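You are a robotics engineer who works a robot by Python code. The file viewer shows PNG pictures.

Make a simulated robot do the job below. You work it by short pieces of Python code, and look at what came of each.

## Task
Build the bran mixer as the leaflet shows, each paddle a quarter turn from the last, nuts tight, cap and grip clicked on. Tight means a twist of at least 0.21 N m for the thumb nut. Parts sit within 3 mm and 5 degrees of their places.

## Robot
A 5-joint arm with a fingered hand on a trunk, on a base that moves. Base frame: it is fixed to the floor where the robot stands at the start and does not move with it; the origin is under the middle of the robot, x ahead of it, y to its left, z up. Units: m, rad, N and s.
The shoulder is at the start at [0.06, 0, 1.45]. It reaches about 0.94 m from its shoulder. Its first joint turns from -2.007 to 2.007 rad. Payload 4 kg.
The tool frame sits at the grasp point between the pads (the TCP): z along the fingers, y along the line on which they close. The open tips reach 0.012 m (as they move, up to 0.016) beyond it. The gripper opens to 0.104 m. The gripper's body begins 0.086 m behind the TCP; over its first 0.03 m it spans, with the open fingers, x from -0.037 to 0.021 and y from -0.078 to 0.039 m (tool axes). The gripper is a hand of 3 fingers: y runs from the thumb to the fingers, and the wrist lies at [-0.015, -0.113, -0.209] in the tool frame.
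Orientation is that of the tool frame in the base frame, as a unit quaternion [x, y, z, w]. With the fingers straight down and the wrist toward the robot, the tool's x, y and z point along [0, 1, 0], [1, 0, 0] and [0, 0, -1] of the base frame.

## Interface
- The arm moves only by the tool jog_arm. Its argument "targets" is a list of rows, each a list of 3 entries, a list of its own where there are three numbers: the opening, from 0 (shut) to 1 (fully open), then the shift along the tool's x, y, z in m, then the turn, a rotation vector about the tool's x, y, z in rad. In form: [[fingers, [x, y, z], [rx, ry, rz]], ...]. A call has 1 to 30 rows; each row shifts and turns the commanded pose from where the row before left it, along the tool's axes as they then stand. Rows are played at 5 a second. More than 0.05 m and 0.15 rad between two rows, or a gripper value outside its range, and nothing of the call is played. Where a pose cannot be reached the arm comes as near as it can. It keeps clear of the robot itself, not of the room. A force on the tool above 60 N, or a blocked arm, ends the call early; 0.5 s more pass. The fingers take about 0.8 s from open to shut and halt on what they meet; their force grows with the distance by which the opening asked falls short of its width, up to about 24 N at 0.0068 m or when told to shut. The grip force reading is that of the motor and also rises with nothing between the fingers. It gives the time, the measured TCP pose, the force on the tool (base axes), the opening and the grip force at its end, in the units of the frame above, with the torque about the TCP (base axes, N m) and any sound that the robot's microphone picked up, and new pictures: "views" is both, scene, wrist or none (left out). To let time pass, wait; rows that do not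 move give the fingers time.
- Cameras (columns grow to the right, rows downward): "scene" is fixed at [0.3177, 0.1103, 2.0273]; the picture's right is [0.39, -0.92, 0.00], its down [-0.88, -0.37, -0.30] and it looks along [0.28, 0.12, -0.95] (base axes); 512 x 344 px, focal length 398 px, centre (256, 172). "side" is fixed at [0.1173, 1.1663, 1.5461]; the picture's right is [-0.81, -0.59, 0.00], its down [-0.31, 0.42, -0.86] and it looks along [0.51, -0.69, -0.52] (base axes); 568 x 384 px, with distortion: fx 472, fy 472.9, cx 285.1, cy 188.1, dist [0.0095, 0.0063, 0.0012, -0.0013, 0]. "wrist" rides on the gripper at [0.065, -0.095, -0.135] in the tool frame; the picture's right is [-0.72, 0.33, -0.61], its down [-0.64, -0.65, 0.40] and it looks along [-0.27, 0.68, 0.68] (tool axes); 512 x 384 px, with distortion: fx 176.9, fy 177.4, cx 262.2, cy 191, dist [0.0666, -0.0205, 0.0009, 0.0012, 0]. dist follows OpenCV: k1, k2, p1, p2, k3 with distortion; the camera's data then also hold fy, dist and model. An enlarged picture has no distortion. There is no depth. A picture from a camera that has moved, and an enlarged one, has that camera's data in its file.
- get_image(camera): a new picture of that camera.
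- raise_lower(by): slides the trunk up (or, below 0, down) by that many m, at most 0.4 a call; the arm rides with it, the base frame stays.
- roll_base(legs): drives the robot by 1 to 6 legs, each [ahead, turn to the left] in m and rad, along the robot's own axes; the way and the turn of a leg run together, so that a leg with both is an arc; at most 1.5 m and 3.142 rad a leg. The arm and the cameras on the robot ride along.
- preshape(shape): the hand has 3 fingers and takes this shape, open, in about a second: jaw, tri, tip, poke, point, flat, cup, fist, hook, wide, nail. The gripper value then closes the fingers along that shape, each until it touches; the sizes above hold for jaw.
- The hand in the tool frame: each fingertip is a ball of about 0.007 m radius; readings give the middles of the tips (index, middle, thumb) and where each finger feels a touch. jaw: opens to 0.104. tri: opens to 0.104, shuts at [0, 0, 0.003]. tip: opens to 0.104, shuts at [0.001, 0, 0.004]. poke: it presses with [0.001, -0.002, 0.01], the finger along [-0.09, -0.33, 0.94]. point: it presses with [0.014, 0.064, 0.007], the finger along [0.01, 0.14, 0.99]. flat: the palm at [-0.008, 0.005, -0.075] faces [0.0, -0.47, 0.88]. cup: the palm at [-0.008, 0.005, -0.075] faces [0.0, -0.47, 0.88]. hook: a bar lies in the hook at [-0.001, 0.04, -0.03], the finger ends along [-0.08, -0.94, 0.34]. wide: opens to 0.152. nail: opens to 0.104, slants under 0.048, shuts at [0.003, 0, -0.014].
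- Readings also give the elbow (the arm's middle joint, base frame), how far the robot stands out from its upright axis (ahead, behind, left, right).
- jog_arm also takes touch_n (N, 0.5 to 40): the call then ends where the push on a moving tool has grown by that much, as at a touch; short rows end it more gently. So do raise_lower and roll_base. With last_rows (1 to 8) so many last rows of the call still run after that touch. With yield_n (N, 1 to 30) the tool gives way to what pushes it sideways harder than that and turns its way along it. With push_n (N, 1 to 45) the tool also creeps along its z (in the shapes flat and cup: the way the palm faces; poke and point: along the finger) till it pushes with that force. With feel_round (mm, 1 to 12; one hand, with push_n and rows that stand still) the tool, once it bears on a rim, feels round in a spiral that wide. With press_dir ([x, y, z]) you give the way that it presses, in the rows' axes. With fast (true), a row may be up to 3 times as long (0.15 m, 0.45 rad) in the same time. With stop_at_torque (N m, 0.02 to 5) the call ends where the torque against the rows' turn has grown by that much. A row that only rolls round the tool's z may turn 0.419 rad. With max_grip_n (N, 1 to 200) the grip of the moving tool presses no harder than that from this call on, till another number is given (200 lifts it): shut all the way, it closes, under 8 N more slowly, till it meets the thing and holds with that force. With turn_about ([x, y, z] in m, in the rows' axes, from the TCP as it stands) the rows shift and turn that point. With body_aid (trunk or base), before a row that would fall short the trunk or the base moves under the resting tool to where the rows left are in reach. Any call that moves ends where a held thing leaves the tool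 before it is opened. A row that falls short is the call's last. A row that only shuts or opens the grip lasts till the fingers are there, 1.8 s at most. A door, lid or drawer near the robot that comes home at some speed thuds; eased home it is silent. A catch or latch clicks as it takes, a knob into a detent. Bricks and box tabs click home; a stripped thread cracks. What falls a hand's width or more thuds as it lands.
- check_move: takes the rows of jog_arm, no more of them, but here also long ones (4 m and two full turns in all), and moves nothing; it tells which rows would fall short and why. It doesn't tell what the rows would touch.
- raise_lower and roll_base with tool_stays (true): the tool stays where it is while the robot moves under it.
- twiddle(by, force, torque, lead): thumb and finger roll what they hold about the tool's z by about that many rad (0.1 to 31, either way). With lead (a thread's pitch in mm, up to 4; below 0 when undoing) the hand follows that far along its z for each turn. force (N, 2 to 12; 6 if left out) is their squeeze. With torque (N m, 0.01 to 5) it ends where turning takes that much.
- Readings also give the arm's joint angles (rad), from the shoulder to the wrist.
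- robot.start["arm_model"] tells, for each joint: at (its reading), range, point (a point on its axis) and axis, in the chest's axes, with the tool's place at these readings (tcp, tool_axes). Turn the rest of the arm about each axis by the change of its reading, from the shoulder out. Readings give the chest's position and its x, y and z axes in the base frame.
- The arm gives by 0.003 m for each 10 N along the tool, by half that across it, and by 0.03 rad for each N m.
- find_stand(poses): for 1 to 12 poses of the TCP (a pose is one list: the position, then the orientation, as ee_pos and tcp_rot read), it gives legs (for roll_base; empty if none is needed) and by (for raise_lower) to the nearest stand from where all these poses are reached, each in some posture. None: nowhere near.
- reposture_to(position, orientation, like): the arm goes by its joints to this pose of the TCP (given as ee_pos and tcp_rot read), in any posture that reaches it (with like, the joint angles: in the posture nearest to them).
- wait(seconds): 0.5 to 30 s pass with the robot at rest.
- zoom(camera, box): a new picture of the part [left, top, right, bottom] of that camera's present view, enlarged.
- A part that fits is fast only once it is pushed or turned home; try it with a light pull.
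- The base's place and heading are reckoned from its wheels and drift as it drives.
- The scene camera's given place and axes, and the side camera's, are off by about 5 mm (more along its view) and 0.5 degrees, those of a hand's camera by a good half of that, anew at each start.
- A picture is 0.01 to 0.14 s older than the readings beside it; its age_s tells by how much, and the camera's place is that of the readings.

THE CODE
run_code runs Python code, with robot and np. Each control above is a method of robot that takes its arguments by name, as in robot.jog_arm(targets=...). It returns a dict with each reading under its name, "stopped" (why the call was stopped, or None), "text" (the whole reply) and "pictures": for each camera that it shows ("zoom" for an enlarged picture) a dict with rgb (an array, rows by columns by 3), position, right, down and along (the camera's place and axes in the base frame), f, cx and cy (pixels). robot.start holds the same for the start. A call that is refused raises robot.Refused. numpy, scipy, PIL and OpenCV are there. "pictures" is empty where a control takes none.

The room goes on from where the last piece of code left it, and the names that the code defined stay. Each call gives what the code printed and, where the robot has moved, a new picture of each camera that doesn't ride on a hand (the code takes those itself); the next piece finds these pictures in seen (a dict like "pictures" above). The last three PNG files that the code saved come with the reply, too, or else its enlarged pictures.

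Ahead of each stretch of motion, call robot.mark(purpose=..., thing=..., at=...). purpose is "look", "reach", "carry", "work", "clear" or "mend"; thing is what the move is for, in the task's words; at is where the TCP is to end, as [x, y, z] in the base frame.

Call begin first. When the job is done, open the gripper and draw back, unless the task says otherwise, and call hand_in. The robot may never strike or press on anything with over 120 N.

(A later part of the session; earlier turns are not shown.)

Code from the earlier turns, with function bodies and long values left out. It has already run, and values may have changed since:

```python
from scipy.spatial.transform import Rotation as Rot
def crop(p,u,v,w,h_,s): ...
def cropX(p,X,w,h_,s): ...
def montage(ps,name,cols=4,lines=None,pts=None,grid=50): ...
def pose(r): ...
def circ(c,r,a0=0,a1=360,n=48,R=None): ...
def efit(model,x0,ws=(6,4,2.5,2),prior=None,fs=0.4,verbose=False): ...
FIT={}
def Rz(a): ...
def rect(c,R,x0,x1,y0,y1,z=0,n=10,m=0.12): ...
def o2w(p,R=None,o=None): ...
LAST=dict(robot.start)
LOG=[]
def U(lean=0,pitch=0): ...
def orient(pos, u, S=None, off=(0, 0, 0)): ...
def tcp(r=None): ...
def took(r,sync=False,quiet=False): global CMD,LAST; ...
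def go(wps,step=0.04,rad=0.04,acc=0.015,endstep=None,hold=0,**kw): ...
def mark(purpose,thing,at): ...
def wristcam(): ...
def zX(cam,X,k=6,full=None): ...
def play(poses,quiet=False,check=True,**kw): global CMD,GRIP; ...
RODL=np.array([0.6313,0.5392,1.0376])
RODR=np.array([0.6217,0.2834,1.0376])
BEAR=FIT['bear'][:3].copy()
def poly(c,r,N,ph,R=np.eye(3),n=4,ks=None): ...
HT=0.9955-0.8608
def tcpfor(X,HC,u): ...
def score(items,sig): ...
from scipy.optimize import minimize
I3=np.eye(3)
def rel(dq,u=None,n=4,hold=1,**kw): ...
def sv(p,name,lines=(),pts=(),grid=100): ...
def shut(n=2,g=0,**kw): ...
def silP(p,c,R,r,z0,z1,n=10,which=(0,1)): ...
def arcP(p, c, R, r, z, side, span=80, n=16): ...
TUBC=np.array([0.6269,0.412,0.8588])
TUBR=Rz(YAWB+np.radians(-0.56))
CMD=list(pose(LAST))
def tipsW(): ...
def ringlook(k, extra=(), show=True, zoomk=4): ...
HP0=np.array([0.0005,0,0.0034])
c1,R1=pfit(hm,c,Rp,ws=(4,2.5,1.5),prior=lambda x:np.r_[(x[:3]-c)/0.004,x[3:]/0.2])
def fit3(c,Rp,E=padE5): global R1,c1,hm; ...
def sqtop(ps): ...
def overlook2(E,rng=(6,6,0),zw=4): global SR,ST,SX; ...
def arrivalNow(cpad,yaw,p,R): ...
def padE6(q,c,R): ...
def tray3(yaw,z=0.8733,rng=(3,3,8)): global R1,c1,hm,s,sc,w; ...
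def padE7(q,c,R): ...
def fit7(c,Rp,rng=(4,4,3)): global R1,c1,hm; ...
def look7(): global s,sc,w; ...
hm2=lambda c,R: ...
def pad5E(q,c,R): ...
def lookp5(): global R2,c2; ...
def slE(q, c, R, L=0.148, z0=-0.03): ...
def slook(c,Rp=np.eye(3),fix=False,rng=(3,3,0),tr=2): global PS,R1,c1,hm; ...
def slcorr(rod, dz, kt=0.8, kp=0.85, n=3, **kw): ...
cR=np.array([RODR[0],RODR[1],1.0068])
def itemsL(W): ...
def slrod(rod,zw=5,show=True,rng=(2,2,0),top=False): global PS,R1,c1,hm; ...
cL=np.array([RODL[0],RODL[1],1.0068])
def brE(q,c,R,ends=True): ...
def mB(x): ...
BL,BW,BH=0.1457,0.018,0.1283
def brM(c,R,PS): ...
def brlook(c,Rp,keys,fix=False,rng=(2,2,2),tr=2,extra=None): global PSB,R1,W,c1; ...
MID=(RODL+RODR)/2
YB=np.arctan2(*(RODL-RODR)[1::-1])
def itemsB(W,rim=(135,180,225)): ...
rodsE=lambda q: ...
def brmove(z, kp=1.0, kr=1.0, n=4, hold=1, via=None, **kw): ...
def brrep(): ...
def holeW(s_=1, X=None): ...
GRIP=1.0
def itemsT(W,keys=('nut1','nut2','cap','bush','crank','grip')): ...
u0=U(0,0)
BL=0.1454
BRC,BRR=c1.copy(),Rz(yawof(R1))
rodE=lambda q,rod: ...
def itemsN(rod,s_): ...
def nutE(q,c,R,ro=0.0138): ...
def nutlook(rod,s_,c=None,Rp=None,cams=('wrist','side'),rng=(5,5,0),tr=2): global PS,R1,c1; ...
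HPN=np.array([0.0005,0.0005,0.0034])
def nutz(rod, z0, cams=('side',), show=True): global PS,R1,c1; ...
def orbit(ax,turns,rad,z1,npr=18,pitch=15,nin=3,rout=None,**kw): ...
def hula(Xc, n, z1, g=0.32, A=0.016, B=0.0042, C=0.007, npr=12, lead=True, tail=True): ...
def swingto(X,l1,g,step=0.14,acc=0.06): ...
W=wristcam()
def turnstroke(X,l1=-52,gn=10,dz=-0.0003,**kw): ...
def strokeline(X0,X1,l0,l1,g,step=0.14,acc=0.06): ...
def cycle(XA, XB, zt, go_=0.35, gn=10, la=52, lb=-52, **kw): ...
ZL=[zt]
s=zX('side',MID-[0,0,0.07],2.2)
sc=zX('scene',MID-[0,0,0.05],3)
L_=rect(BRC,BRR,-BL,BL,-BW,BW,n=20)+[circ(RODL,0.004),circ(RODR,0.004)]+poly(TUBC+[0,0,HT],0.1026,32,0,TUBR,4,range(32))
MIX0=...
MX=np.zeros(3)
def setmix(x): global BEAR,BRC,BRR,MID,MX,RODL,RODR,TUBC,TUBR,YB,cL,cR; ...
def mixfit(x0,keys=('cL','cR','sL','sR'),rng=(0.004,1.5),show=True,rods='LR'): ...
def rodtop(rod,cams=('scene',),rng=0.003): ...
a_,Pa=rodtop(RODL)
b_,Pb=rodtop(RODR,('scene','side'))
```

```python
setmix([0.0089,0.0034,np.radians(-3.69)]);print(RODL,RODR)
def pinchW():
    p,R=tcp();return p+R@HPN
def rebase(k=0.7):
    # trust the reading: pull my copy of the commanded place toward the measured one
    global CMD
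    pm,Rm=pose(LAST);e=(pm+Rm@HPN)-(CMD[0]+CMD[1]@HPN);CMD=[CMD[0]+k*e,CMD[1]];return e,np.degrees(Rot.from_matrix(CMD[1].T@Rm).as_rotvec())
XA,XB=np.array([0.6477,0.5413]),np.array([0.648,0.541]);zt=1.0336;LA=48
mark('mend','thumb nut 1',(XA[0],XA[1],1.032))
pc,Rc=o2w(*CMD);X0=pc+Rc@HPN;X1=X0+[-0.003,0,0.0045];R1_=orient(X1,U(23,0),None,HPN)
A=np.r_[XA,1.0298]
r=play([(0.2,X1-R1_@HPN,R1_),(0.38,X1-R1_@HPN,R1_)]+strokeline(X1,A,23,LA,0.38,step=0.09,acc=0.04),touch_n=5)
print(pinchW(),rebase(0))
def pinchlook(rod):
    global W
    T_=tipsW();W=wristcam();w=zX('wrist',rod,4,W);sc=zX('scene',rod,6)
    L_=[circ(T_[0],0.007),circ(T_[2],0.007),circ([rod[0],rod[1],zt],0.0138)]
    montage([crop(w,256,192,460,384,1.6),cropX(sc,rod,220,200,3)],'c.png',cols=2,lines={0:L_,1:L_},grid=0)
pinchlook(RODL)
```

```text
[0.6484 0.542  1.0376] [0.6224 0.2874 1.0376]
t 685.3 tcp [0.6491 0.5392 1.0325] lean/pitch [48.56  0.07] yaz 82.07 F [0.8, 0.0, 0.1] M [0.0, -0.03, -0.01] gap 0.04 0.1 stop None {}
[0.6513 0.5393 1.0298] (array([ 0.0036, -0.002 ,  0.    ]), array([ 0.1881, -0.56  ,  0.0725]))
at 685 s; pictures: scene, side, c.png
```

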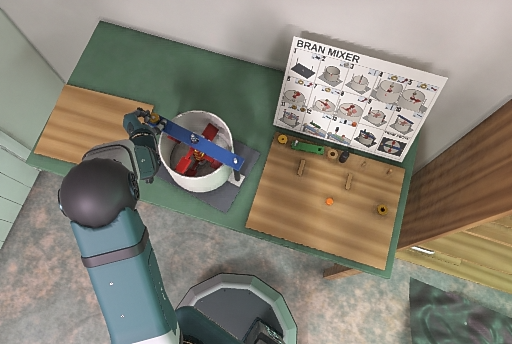

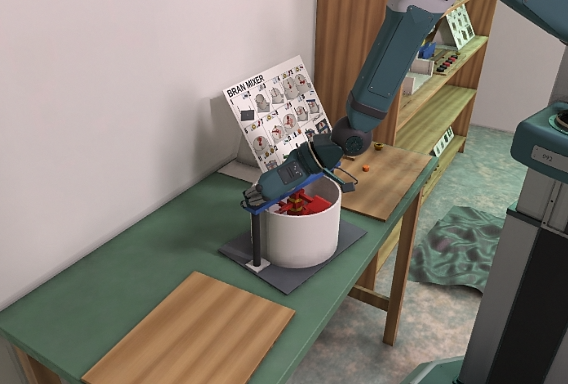

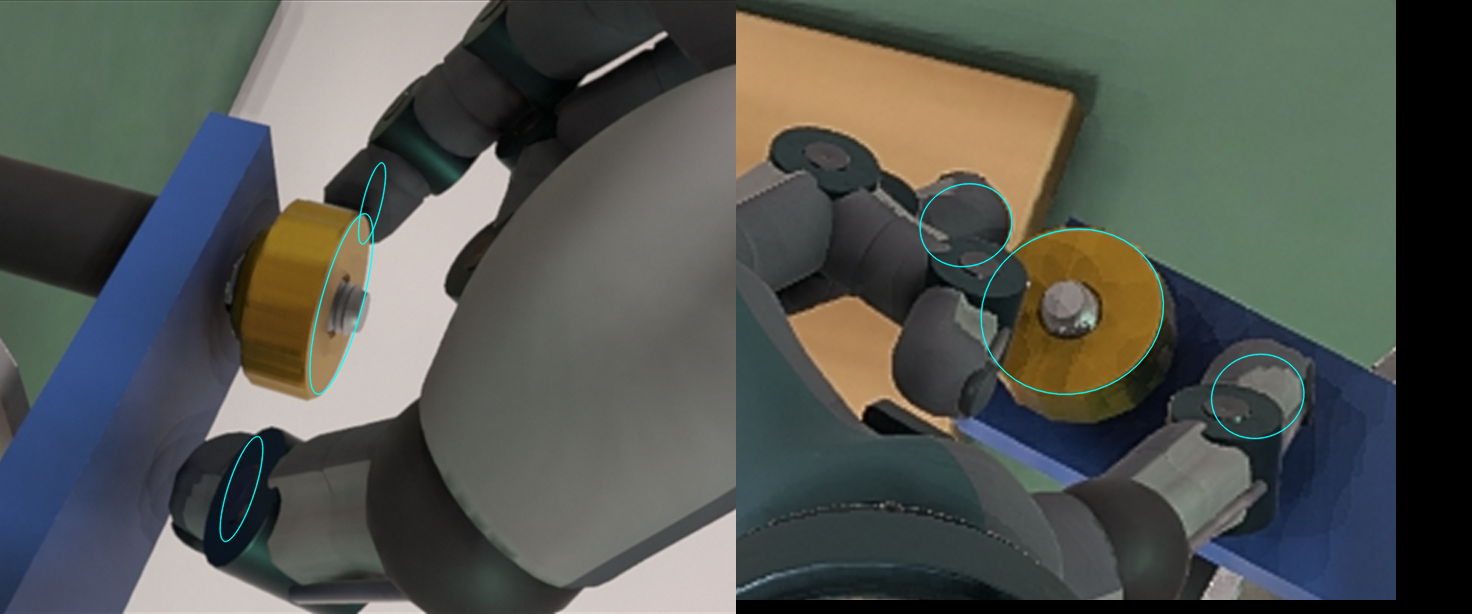

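```python
XA,XB=np.array([0.647,0.5425]),np.array([0.6474,0.5417])
def centre(A,tol=0.0013,k=0.75,g=None,tries=3):
    for i in range(tries):
        d=A-pinchW();ey_=tcp()[1][:,1];dp=d-ey_*(d@ey_)*0.5
        if np.linalg.norm(dp[:2])<tol and abs(d[2])<0.0012:break
        r=rel(k*d,n=2,hold=0,g=g,quiet=True,touch_n=5)
    d=A-pinchW();print('pinch off mm',(-d*1000).round(1),'tries',i);return d
def gripturn(B,lb,gn=10,tn=7,**kw):
    pc,Rc=o2w(*CMD);u_=Rc.T@[0,0,-1.];l0=np.degrees(np.arctan2(u_[0],u_[2]));X0=pc+Rc@HPN
    return play([(0,pc,Rc)]+strokeline(X0,X0+(B-pinchW()),l0,lb,0),max_grip_n=gn,check=False,touch_n=tn,**kw)
mark('work','thumb nut 1',(XA[0],XA[1],1.032))
d=centre(np.r_[XA,1.0296],g=0.34)
if np.linalg.norm(d)<0.0022:
    r=gripturn(np.r_[XB,1.0294],-48);print(pinchW(),LAST['fingertips'])
    zt=nutz(RODL,1.0333)
else:pinchlook(RODL)
```

```text
pinch off mm [ 0.  -2.  -0.7] tries 1
t 691.1 tcp [0.6469 0.5392 1.032 ] lean/pitch [-47.57  -0.49] yaz -12.71 F [-1.2, -2.5, -0.1] M [-0.08, -0.02, 0.04] gap 0.0206 9.9 stop None {'touch': [[0.0001, 0.0128, 0.0044], None, [0.0001, -0.0144, 0.0028]]}
[0.648  0.5418 1.03  ] [[0.0008, 0.0164, 0.0038], [-0.0086, -0.0023, -0.0581], [0.0001, -0.0188, 0.0028]]
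nut top 1.03336 side -0.04
at 691 s; pictures: scene, side, a.png
```

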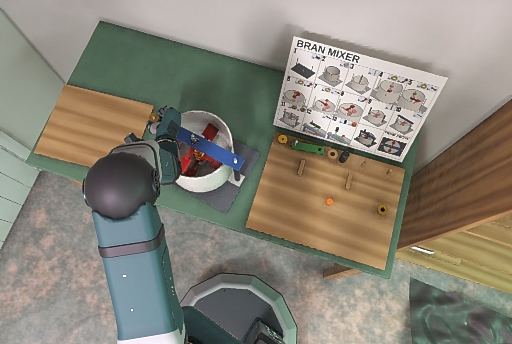

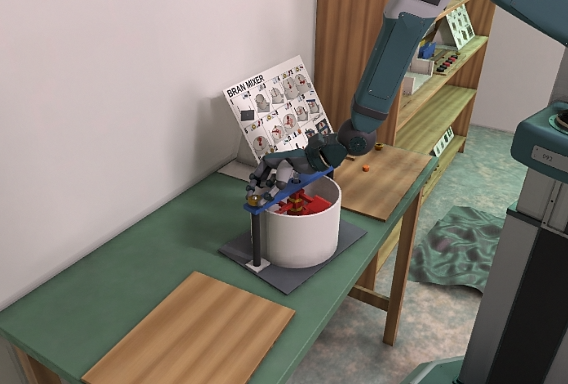

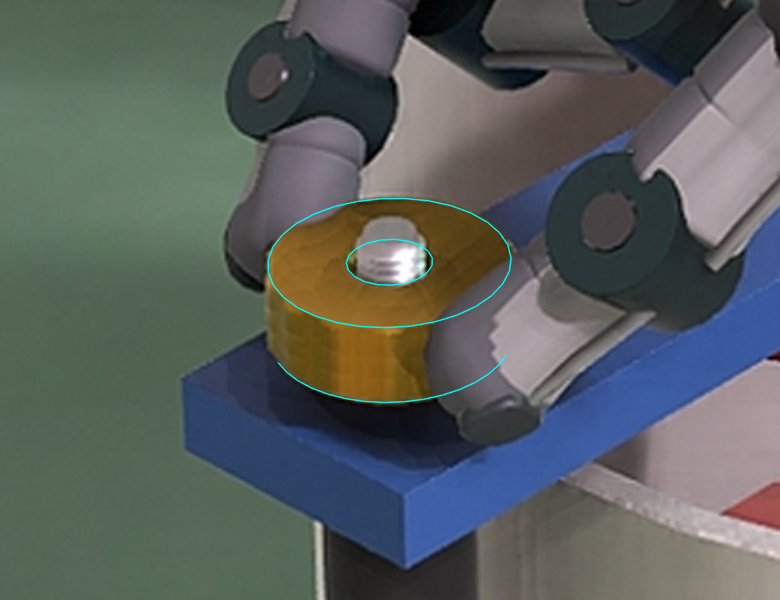

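```python
BIAS=np.zeros(3)
def cycle2(rod,zt,la=48,lb=-48,gn=10,zmin=1.0286,tn=7,turn=True):
    global BIAS
    pc,Rc=o2w(*CMD);u_=Rc.T@[0,0,-1.];l0=np.degrees(np.arctan2(u_[0],u_[2]));X0=pc+Rc@HPN
    A=np.r_[XA,max(zt-0.004,zmin)];B=np.r_[XB,max(zt-0.0043,zmin)]
    ps=strokeline(X0,X0+(A-pinchW())-BIAS,l0,la,0.36);n=len(ps)
    ps=[(g,a+[0,0,0.0015*np.sin(np.pi*(i+1)/n)],R_) for i,(g,a,R_) in enumerate(ps)]
    r=play([(0.36,pc,Rc)]+ps,quiet=True,check=False,touch_n=6)
    e=pinchW()-A;print('arrive',(e*1000).round(1),r['stopped'])
    if r['stopped']:return r
    BIAS=BIAS+0.6*e
    d=centre(A,tol=0.0016)
    if np.linalg.norm(d)>0.003:return dict(r,stopped='off centre')
    if not turn:return r
    return gripturn(B,lb,gn,tn)
for i in range(4):
    r=cycle2(RODL,zt)
    if r['stopped']:print(r['text']);break
    zt=nutz(RODL,zt);ZL.append(zt)
    if abs(r['moment'][2])>0.1 or zt<1.0316:break
```

```text
arrive [-0.5  1.6 -0.2] None
pinch off mm [-0.5  1.6 -0.2] tries 0
t 701.6 tcp [0.6469 0.5384 1.0312] lean/pitch [-47.82  -0.43] yaz -12.96 F [-2.0, -0.7, 0.1] M [-0.04, 0.04, 0.06] gap 0.0218 9.8 stop None {'touch': [[-0.0001, 0.013, 0.0025], None, [0.0001, -0.0141, 0.0032]]}
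nut top 1.03302 side -0.03
arrive [ 1.1 -0.8  0.9] None
pinch off mm [ 1.1 -0.8  0.9] tries 0
t 712.5 tcp [0.6454 0.5379 1.0298] lean/pitch [-48.09  -0.58] yaz -12.77 F [-0.5, -1.6, 1.2] M [-0.04, -0.04, 0.01] gap 0.0244 9.8 stop None {'touch': [[0.0002, 0.014, 0.0025], None, [0.0016, -0.013, 0.003]]}
nut top 1.03265 side -0.03
arrive [-0.3 -0.9 -0.7] None
pinch off mm [-0.3 -0.9 -0.7] tries 0
t 722.6 tcp [0.6467 0.5396 1.0312] lean/pitch [-47.95  -0.35] yaz -12.94 F [-2.4, -2.8, 1.0] M [-0.01, 0.03, 0.02] gap 0.0211 10.0 stop None {'touch': [[0.0005, 0.0131, 0.0041], None, [-0.0002, -0.0139, 0.003]]}
nut top 1.03242 side -0.05
arrive [-0.7  1.2  1.8] None
pinch off mm [ 0.2  0.9 -0.9] tries 1
t 733.5 tcp [0.6466 0.538  1.0317] lean/pitch [-47.85  -0.46] yaz -12.9 F [0.4, 0.2, 0.1] M [-0.04, 0.01, 0.05] gap 0.0221 10.6 stop None {'touch': [[0.0001, 0.0131, 0.0032], None, [0.0008, -0.0147, 0.0024]]}
nut top 1.03205 side -0.04
at 733 s; pictures: scene, side, a.png
```

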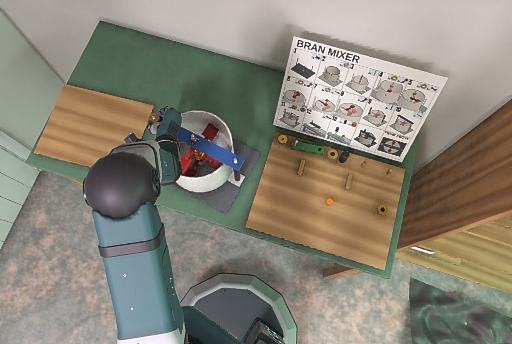

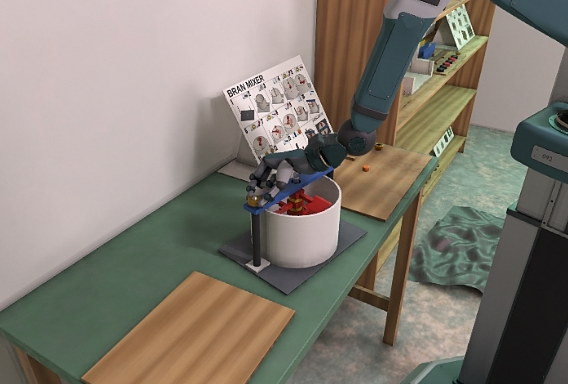

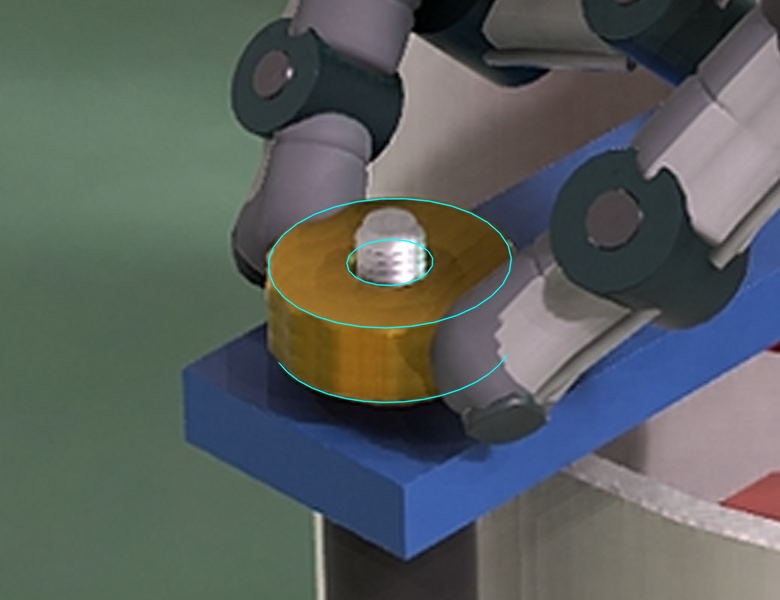

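```python
for i in range(4):
    r=cycle2(RODL,zt,la=44,lb=-44,zmin=1.028)
    if r['stopped']:print(r['text']);break
    z0_=zt;zt=nutz(RODL,zt);ZL.append(zt)
    if abs(r['moment'][2])>0.11 or z0_-zt<0.00012:break
print(LAST['fingertips'],pinchW())
```

```text
arrive [ 0.5 -1.8 -2.3] None
pinch off mm [ 0.5 -0.1 -0.4] tries 1
t 744.5 tcp [0.6459 0.5388 1.0292] lean/pitch [-43.9   -0.24] yaz -10.84 F [1.6, -1.2, 0.3] M [-0.01, -0.03, 0.04] gap 0.0222 10.5 stop None {'touch': [[0.0008, 0.0137, 0.0029], None, [0.001, -0.0137, 0.0033]]}
nut top 1.03183 side 0.0
arrive [0.8 0.8 2. ] None
pinch off mm [-1.3 -1.2 -0.1] tries 2
t 757.0 tcp [0.6477 0.5404 1.0304] lean/pitch [-43.94  -0.36] yaz -10.98 F [-1.3, -2.6, -1.1] M [-0.02, -0.01, 0.04] gap 0.0216 10.0 stop None {'touch': [[-0.0003, 0.0137, 0.0031], None, [0.0002, -0.0141, 0.0037]]}
nut top 1.03144 side -0.01
arrive [-2.1  0.6 -0.8] None
pinch off mm [ 0.5 -0.7  0.3] tries 1
t 767.7 tcp [0.6464 0.5385 1.0293] lean/pitch [-43.84  -0.39] yaz -10.72 F [-0.2, -1.3, -0.7] M [-0.04, -0.08, 0.07] gap 0.0238 9.2 stop None {'touch': [[-0.0001, 0.0139, 0.0027], None, [0.0009, -0.0133, 0.0032]]}
nut top 1.03118 side -0.02
arrive [0.9 0.8 0.4] None
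pinch off mm [0.9 0.8 0.4] tries 0
t 777.4 tcp [0.6474 0.5438 1.029 ] lean/pitch [-40.99  -0.41] yaz -9.05 F [1.0, 4.5, -0.6] M [-0.01, 0.02, 0.09] gap 0.0202 10.1 stop stopped in row 19: the force on the tool changed by as much as was asked; the commanded pose now lies on the row's line, as far along as the tool got {'touch': [[-0.0007, 0.0129, 0.0035], None, [0.0011, -0.0135, 0.0007]]}
t: 777.4
ee_pos: [0.6491, 0.5483, 1.0305]
tcp_rot: [0.713, 0.607, 0.269, -0.224]
ft_force: [1.0, 4.5, -0.6]
moment: [-0.01, 0.02, 0.09]
finger_gap: 0.0202
finger_force: 10.1
shape: tip
fingertips: [[-0.0001, 0.015, 0.0036], [-0.0073, -0.0023, -0.0576], [0.0021, -0.0168, 0.0018]]
touch: [[-0.0007, 0.0129, 0.0035], -, [0.0011, -0.0135, 0.0007]]
joint angles: [0.819, 0.859, 0.0, 1.934, 0.0, -0.581, 0.96]
elbow: [0.3803, 0.3384, 1.4995]
joints allow a turn about the tool's z of: [0.0, 0.0]
trunk travel left (down, up): [-0.819, 0.171]
robot x, y, heading: [0.1285, 0.1308, 1.366]
stands out: [0.528, 0.286, 0.326, 0.473]
chest position: [0.1276, 0.1312, 1.3054]
chest axes: [[0.2015, 0.9795, -0.0006], [-0.9795, 0.2015, 0.0], [0.0001, 0.0006, 1.0]]
stopped in row 19: the force on the tool changed by as much as was asked; the commanded pose now lies on the row's line, as far along as the tool got
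[[-0.0001, 0.015, 0.0036], [-0.0073, -0.0023, -0.0576], [0.0021, -0.0168, 0.0018]] [0.6484 0.5462 1.0267]
at 777 s; pictures: scene, side, a.png
```

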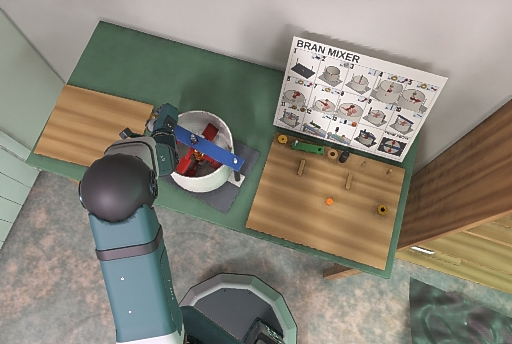

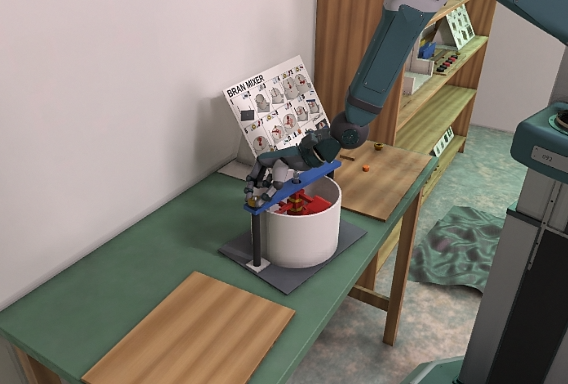

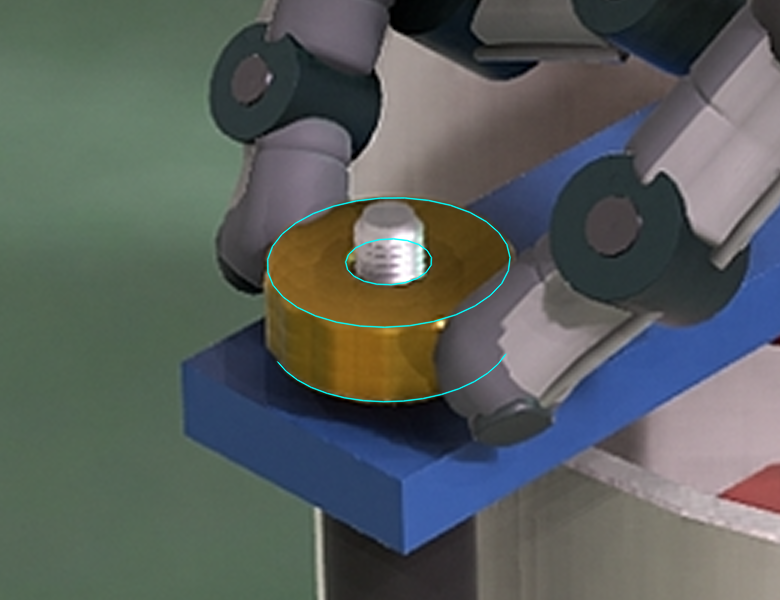

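```python
r=shut(1,g=0.36)
zt=nutz(RODL,1.031,show=False)
a_,Pa=rodtop(RODL,('side',),rng=0.0005);b_,Pb=rodtop(RODR,('scene','side'));print(a_,b_)
s=zX('side',RODL,6);W=wristcam();w=zX('wrist',RODL,4,W)
montage([cropX(s,RODL-[0,0,0.01],280,200,3),crop(w,256,192,512,384,1.6)],'c.png',cols=2,lines={0:[circ(RODL,0.003),circ(c1,0.0138)],1:[circ(RODL,0.003)]},grid=0);print(pinchW())
```

```text
t 779.7 tcp [0.6462 0.5426 1.0291] lean/pitch [-40.97  -0.44] yaz -8.97 F [0.5, 0.4, -0.1] M [0.0, 0.0, 0.03] gap 0.0384 0.1 stop None {}
nut top 1.03136 side 0.08
[0.6483 0.542  1.0376] [0.6227 0.2875 1.0376]
[0.6472 0.5451 1.0268]
at 780 s; pictures: scene, side, c.png
```

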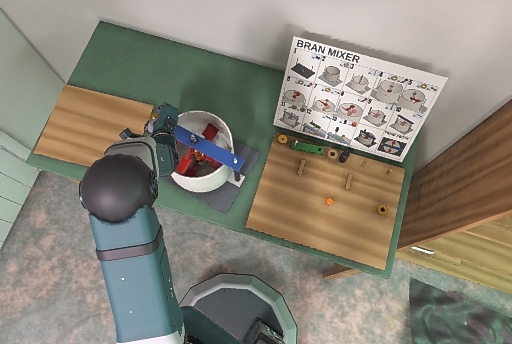

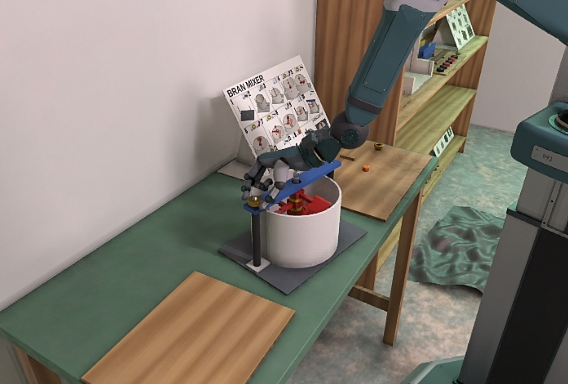

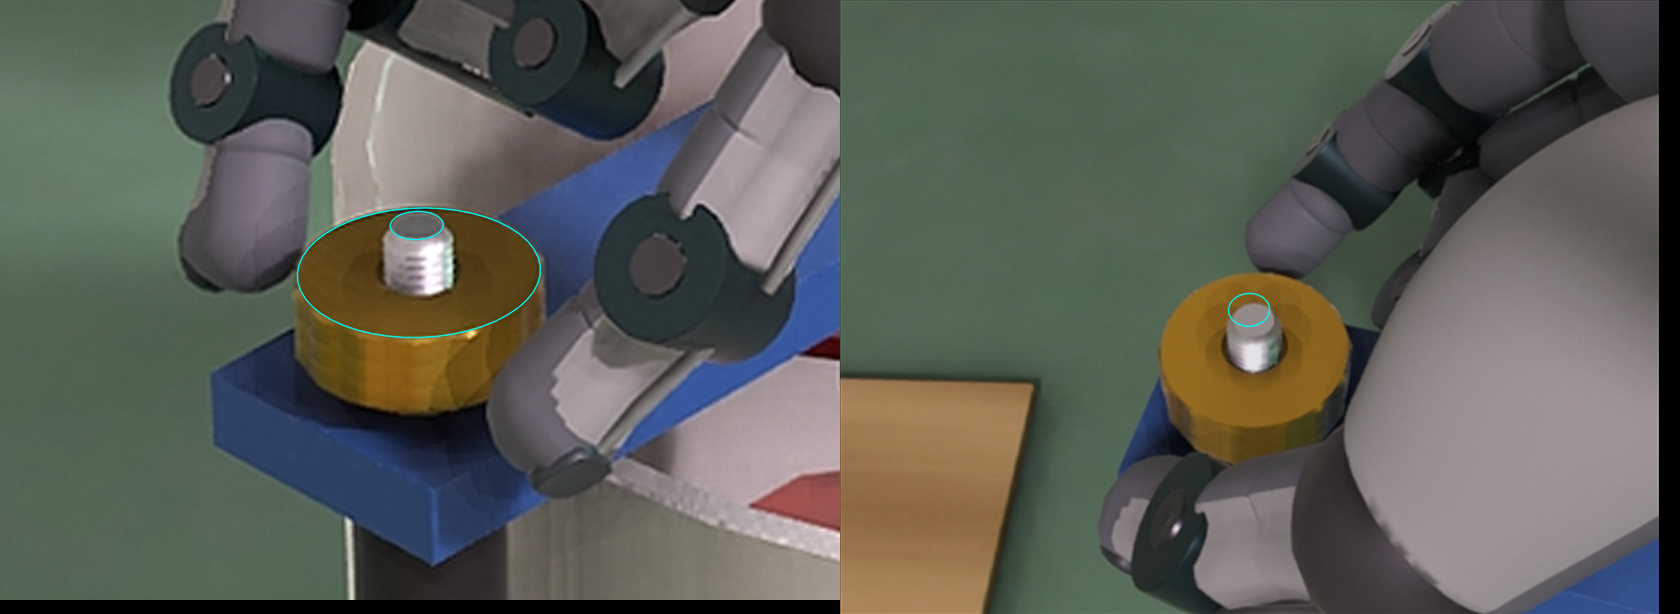

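```python
BIAS=np.zeros(3);XA=np.array([0.6472,0.5421])
r=cycle2(RODL,1.0311,la=24,zmin=1.0276,turn=False)
d=centre(np.r_[XA,1.0275],tol=0.001)
pinchlook(RODL)
```

```text
arrive [ 2.2 -2.4  1.4] None
pinch off mm [-1.  -1.   0.2] tries 2
pinch off mm [-1.  -1.   0.3] tries 0
at 785 s; pictures: scene, side, c.png
```

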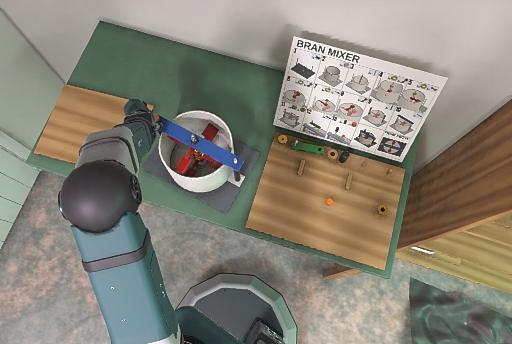

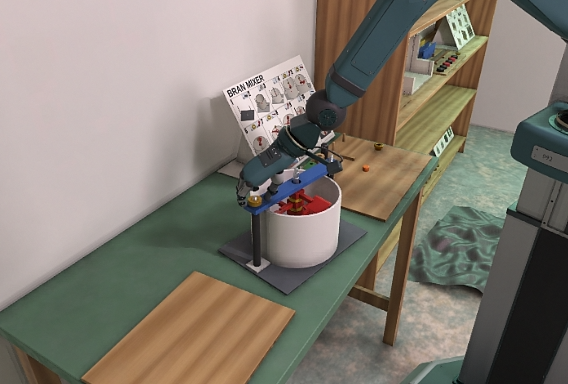

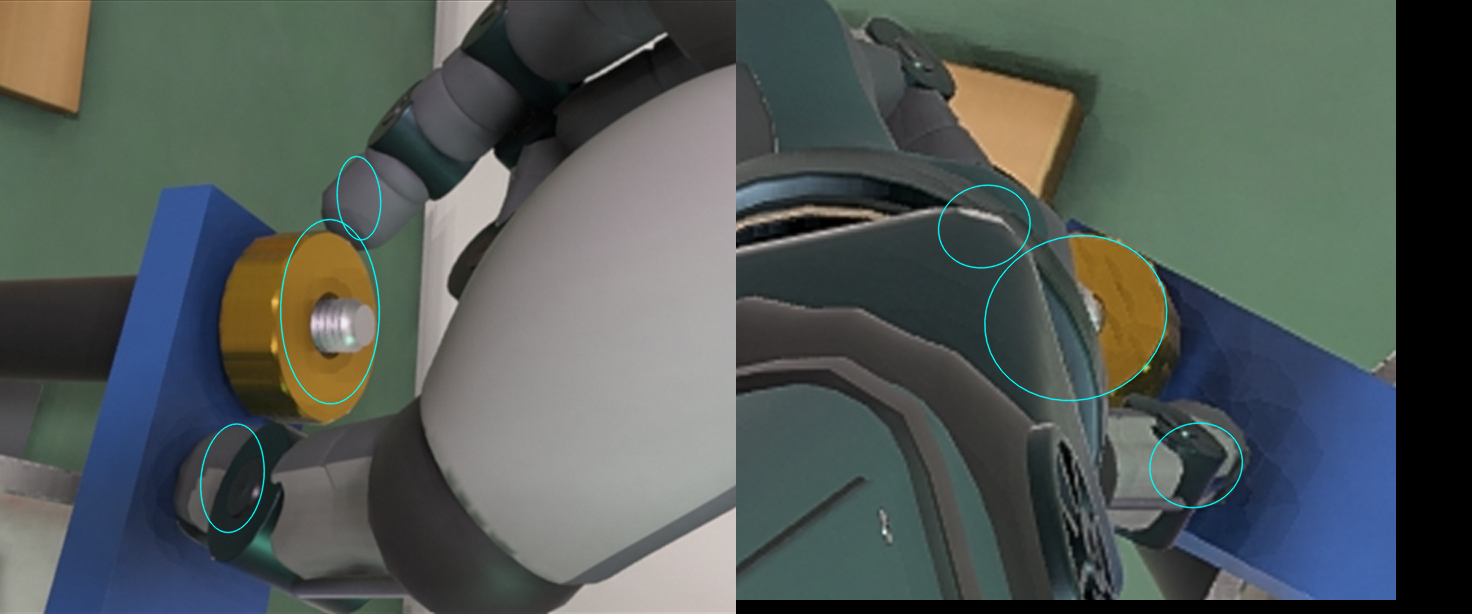

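```python
def nutintool(rod,ztop,show=True):
    global W
    W=wristcam();c=np.array([rod[0],rod[1],ztop]);w=zX('wrist',c,5,W);g=np.arange(-0.005,0.0051,0.001)
    E=lambda x:[circ([x[0],x[1],ztop],0.0138,n=32),circ([x[0],x[1],1.0376],0.003,n=14),arcP(w,np.array([x[0],x[1],ztop]),I3,0.0138,-0.010,1,70)]
    G=max((score([(w,np.concatenate(E([c[0]+a,c[1]+b])),1)],2),a,b) for a in g for b in g)
    x=efit(lambda x:[(w,Q) for Q in E(x)],[c[0]+G[1],c[1]+G[2]],ws=(3,2))
    if show:sv(crop(w,256,192,512,384,1.6),'a.png',lines=E(x),grid=0)
    T_=tipsW();m=(T_[0]+T_[2])/2;ey_=tcp()[1][:,1].copy();ey_[2]=0;ey_/=np.linalg.norm(ey_);ex_=np.array([-ey_[1],ey_[0],0]);d=np.r_[x,m[2]]-pinchW();d[2]=0
    print('axis (FK frame)',x.round(4),'across',round(d@ex_*1000,2),'along',round(d@ey_*1000,2),'tips z',T_[0][2].round(4),T_[2][2].round(4));return x,d@ex_,d
x,ac,d=nutintool(RODL,1.0312)
if abs(ac)<0.0013:
    r=shut(2,g=0,max_grip_n=12);print(LAST['fingertips'])
```

```text
axis (FK frame) [0.648  0.5396] across -2.31 along -0.54 tips z 1.0272 1.028
at 785 s; pictures: a.png
```

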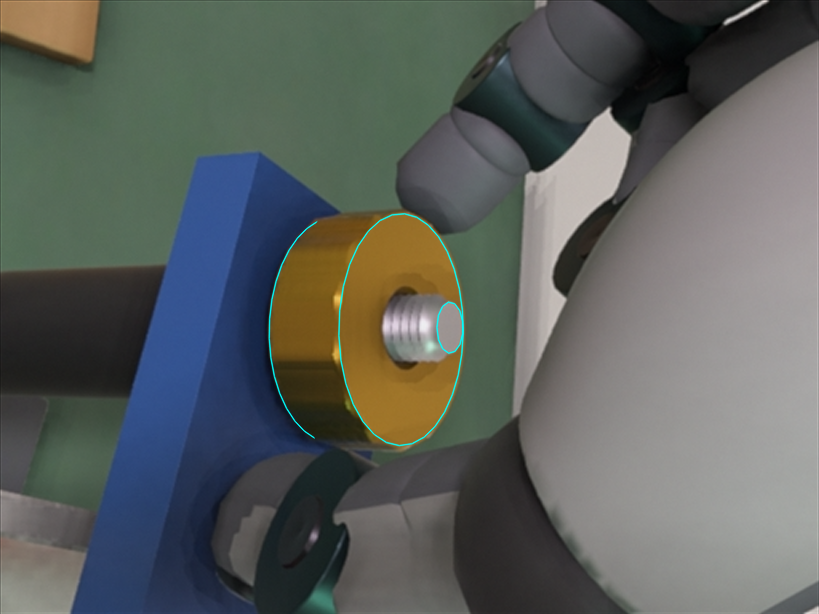

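```python
r=rel([0.0008,-0.0003,0],n=1,hold=2,g=0,max_grip_n=12);print(LAST['fingertips'],pinchW())
def meanM(n=3,dt=0.5):
    M=[];F=[];Tc=[]
    for i in range(n):
        r=took(robot.wait(seconds=dt),quiet=True);M.append(r['moment']);F.append(r.get('mean force',r['ft_force']));t=r.get('touch')
        if t and t[0] is not None and t[2] is not None:Tc.append([t[0],t[2]])
    M,F=np.mean(M,0),np.mean(F,0);p,R=tcp();rr=-(R@HPN);Ma=M[2]+rr[0]*F[1]-rr[1]*F[0]
    print('M',M.round(3),'about axis',round(Ma,3),'F',F.round(1),'grip',r['finger_force'],'touch',(np.mean(Tc,0)*1000).round(1).tolist() if Tc else None,'tips',r['fingertips'][0],r['fingertips'][2]);return Ma
M0=meanM(2)
```

```text
t 786.2 tcp [0.6455 0.5411 1.0313] lean/pitch [23.82  0.09] yaz 64.41 F [-1.1, -0.2, -0.1] M [0.0, -0.01, 0.05] gap 0.0239 12.2 stop None {'touch': [[0.0007, 0.0137, 0.0042], None, [0.0013, -0.0128, 0.0031]]}
[[0.0, 0.0193, 0.004], [-0.0089, -0.0042, -0.0477], [0.0011, -0.0183, 0.0029]] [0.6466 0.5412 1.0279]
M [0.02 0.   0.04] about axis 0.039 F [ 0.5  0.6 -0. ] grip 12.3 touch [[-0.2, 14.2, 4.0], [0.5, -13.1, 3.2]] tips [0.0003, 0.0178, 0.0036] [0.0006, -0.0186, 0.0027]
at 787 s; pictures: scene, side
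```

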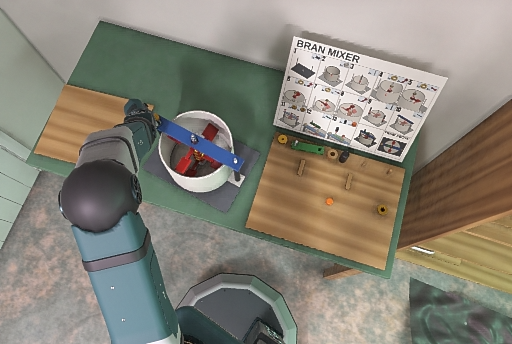

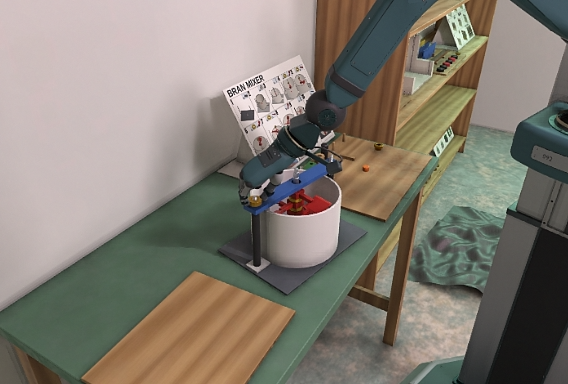

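```python
def tighten(dl,n=None,tn=7,**kw):
    pc,Rc=o2w(*CMD);u_=Rc.T@[0,0,-1.];l0=np.degrees(np.arctan2(u_[0],u_[2]));X0=pc+Rc@HPN
    F=np.array(LAST.get('mean force',LAST['ft_force']));dX=np.clip(F*0.00025,-0.001,0.001)*(np.linalg.norm(F)>1.5)
    r=play(strokeline(X0,X0+dX,l0,l0-dl,0,step=0.07,acc=0.035),check=False,touch_n=tn,**kw)
    p,R=tcp();M,F=np.array(r['moment']),np.array(r['ft_force']);print('tips',r['fingertips'][0],r['fingertips'][2],pinchW());return r
r=shut(2,g=0,max_grip_n=200);print(LAST['fingertips'])
if np.linalg.norm(r['ft_force'])<3.5 and r['finger_gap']>0.015:
    r=tighten(12);Ma=meanM(2)
```

```text
t 788.5 tcp [0.6454 0.5414 1.031 ] lean/pitch [23.9  -0.04] yaz 64.44 F [-1.2, 0.5, -0.7] M [0.01, 0.03, 0.03] gap 0.0204 24.2 stop None {'touch': [[-0.0008, 0.0148, 0.0038], None, [0.0007, -0.0128, 0.0035]]}
[[0.0003, 0.0178, 0.0036], [-0.0084, -0.0019, -0.0588], [0.0006, -0.0186, 0.0027]]
t 790.4 tcp [0.6477 0.5402 1.0312] lean/pitch [12.24 -0.26] yaz 50.67 F [0.8, 0.8, -0.1] M [0.14, -0.12, 0.09] gap 0.0206 23.9 stop None {'touch': [[0.0025, 0.0137, 0.0042], None, [-0.0012, -0.0132, 0.002]]}
tips [0.0043, 0.0178, 0.0045] [-0.0019, -0.0181, 0.002] [0.6483 0.5404 1.0277]
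M [ 0.08 -0.12  0.1 ] about axis 0.101 F [ 1.3 -0.5 -0.1] grip 24.1 touch [[3.2, 14.6, 3.4], [-0.0, -13.2, 2.2]] tips [0.0043, 0.0178, 0.0045] [-0.0016, -0.0178, 0.003]
at 791 s; pictures: scene, side
```

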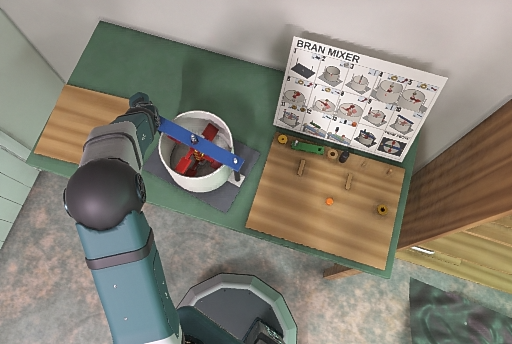

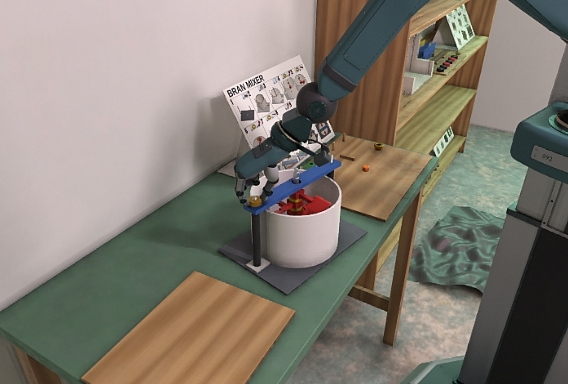

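```python
r=tighten(10);Ma=meanM(2)
```

```text
t 793.1 tcp [0.6475 0.5406 1.0312] lean/pitch [2.26 0.15] yaz 37.15 F [3.2, -2.5, 0.0] M [-0.04, -0.05, 0.3] gap 0.0195 24.0 stop None {'touch': [[-0.0011, 0.0134, 0.0035], None, [0.0022, -0.0146, 0.0033]]}
tips [0.0, 0.0174, 0.0044] [0.0008, -0.0181, 0.0033] [0.6477 0.5411 1.0277]
M [ 0.01 -0.03  0.38] about axis 0.382 F [ 3.  -3.6 -0. ] grip 24.2 touch [[-0.8, 14.1, 4.0], [4.2, -14.2, 3.2]] tips [-0.0006, 0.0181, 0.004] [0.003, -0.0186, 0.0025]
at 794 s; pictures: scene, side
```

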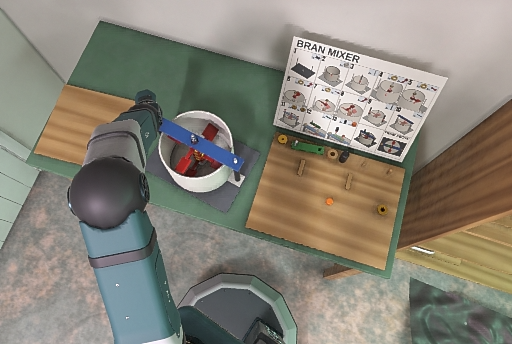

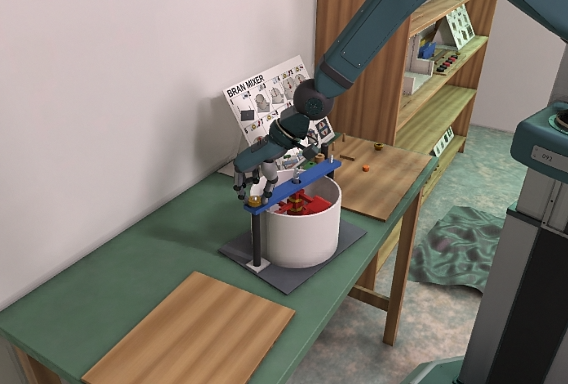

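```python
p0=o2w(*CMD)[0]
mark('clear','thumb nut 1',(p0[0],p0[1],1.09))
r=shut(1,g=0.38);print(r['text'])
zt=nutz(RODL,1.0311)
a_,Pa=rodtop(RODL,('side',),rng=0.0005);b_,Pb=rodtop(RODR,('scene','side'));print(a_,b_)
print([ (L['t'],[l for l in L['text'].split('\n') if 'sound' in l or 'hear' in l]) for L in LOG if 'sound' in L['text'] or 'hear' in L['text']])
```

```text
t 796.6 tcp [0.6456 0.5422 1.0315] lean/pitch [2.   0.14] yaz 36.64 F [0.2, 0.2, 0.4] M [-0.02, 0.04, -0.02] gap 0.0394 0.1 stop None {}
t: 796.6
ee_pos: [0.6473, 0.5468, 1.033]
tcp_rot: [0.451, 0.892, -0.009, 0.015]
ft_force: [0.2, 0.2, 0.4]
mean force: [0.37, -0.93, -0.15]
moment: [-0.02, 0.04, -0.02]
finger_gap: 0.0394
finger_force: 0.1
shape: tip
fingertips: [[0.0001, 0.0267, 0.004], [-0.0093, -0.0039, -0.0471], [-0.0007, -0.0276, 0.0026]]
joint angles: [0.777, 0.817, 0.0, 1.71, 0.0, -0.03, -0.056]
elbow: [0.3662, 0.3444, 1.5124]
joints allow a turn about the tool's z of: [0.0, 0.0]
trunk travel left (down, up): [-0.819, 0.171]
robot x, y, heading: [0.1285, 0.1308, 1.366]
stands out: [0.557, 0.286, 0.326, 0.468]
chest position: [0.1268, 0.1307, 1.3057]
chest axes: [[0.2014, 0.9795, 0.0], [-0.9795, 0.2014, 0.0], [0.0, 0.0, 1.0]]
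nut top 1.03131 side 0.12
[0.6483 0.542  1.0376] [0.6223 0.2871 1.0376]
[]
at 797 s; pictures: scene, side, a.png
```

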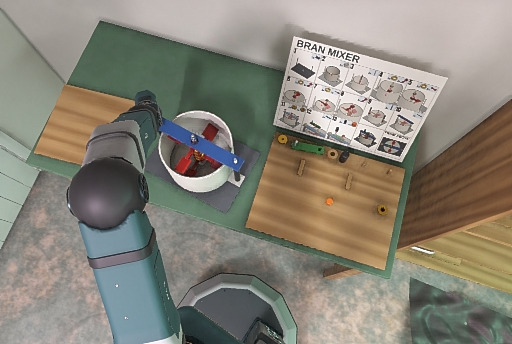

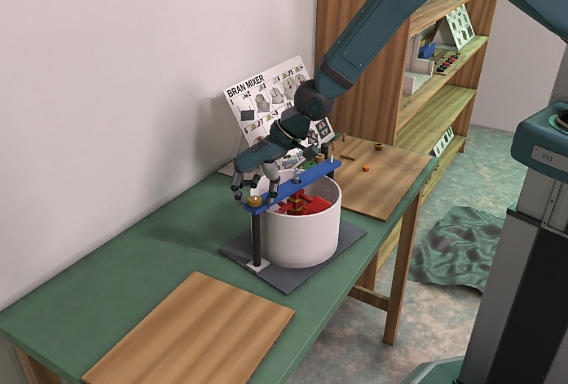

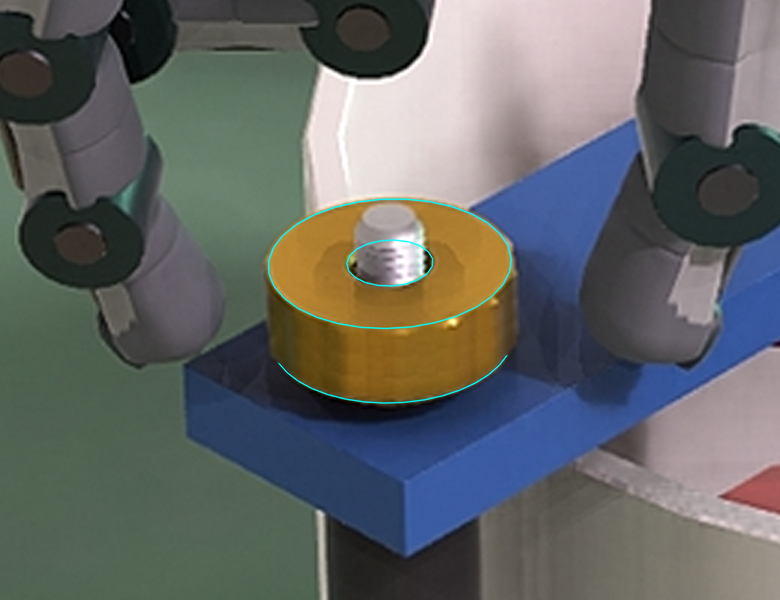

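```python
N1=FIT['nut1'][:3].copy();p0=o2w(*CMD)[0]
mark('reach','thumb nut 2',(N1[0],N1[1],0.87))
q=tcpfor(np.array([N1[0],N1[1],0.90]),HP0,u0)
r=go([(p0+[0.004,0,0.07],u0,0.38),(np.array([0.76,0.28,1.085]),u0,0.37),(q+[-0.004,0.004,0.07],u0,0.37),(q,u0,0.37)],step=0.04,rad=0.06,acc=0.012,endstep=0.006,hold=1)
cn=ringlook('nut1',zoomk=4)
print(tcp()[0]-o2w(*CMD)[0])
```

```text
t 800.7 tcp [0.7937 0.2025 0.9017] lean/pitch [0.24 0.24] yaz 0.77 F [0.1, 0.5, 0.7] M [-0.04, -0.02, -0.02] gap 0.0385 0.1 stop None {}
med res px 0.4 inl 0.67
nut1 seen at [0.7936 0.2076] off mm [0.0519 0.439 ]
[ 0.0002 -0.0041 -0.0017]
at 801 s; pictures: scene, side, a.png
```

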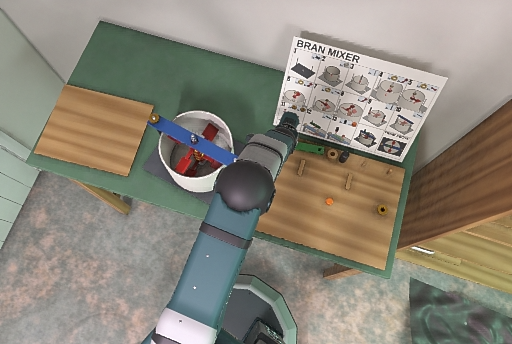

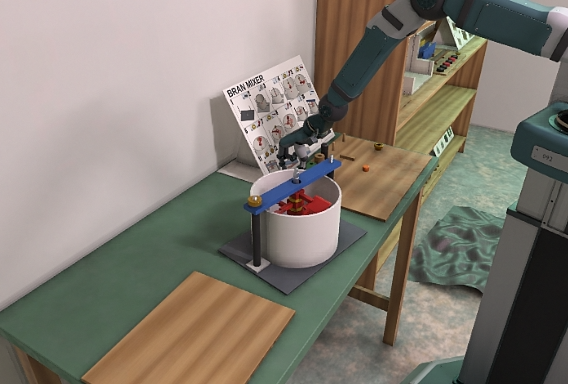

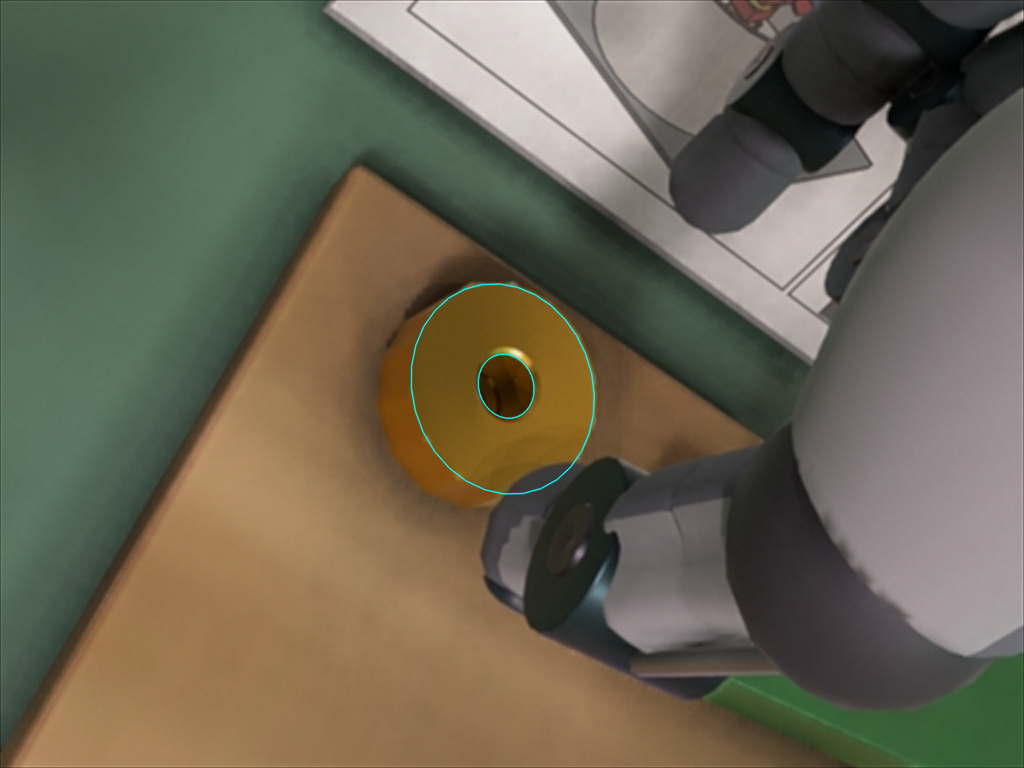

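```python
print(rebase(0.8))
X=np.array([cn[0],cn[1],0.8662]);q=tcpfor(X,HP0,u0)
r=go([(q+[0,0,0.012],u0,0.35),(q,u0,0.34)],step=0.012,rad=0.006,acc=0.006,endstep=0.003,hold=1,touch_n=4)
d=centre(X,tol=0.0011,g=0.32)
p,R=tcp();cn2=ringlook('nut1',zoomk=5);print('in tool',R.T@(cn2-p),LAST['fingertips'])
```

```text
(array([ 0.0002, -0.0042, -0.0018]), array([ 0.2442, -0.242 ,  0.0404]))
t 802.5 tcp [0.7946 0.2086 0.8703] lean/pitch [0.24 0.24] yaz 0.93 F [0.0, 0.6, -0.5] M [0.0, 0.02, -0.01] gap 0.0356 0.1 stop None {}
pinch off mm [-0.1 -1.1  0.7] tries 1
med res px 0.59 inl 0.52
nut1 seen at [0.7926 0.2067] off mm [-0.9297 -0.3917]
in tool [ 0.0008 -0.0004 -0.0007] [[-0.0004, 0.0241, 0.0038], [-0.0093, -0.0039, -0.0471], [0.0002, -0.0233, 0.003]]
at 803 s; pictures: scene, side, a.png
```

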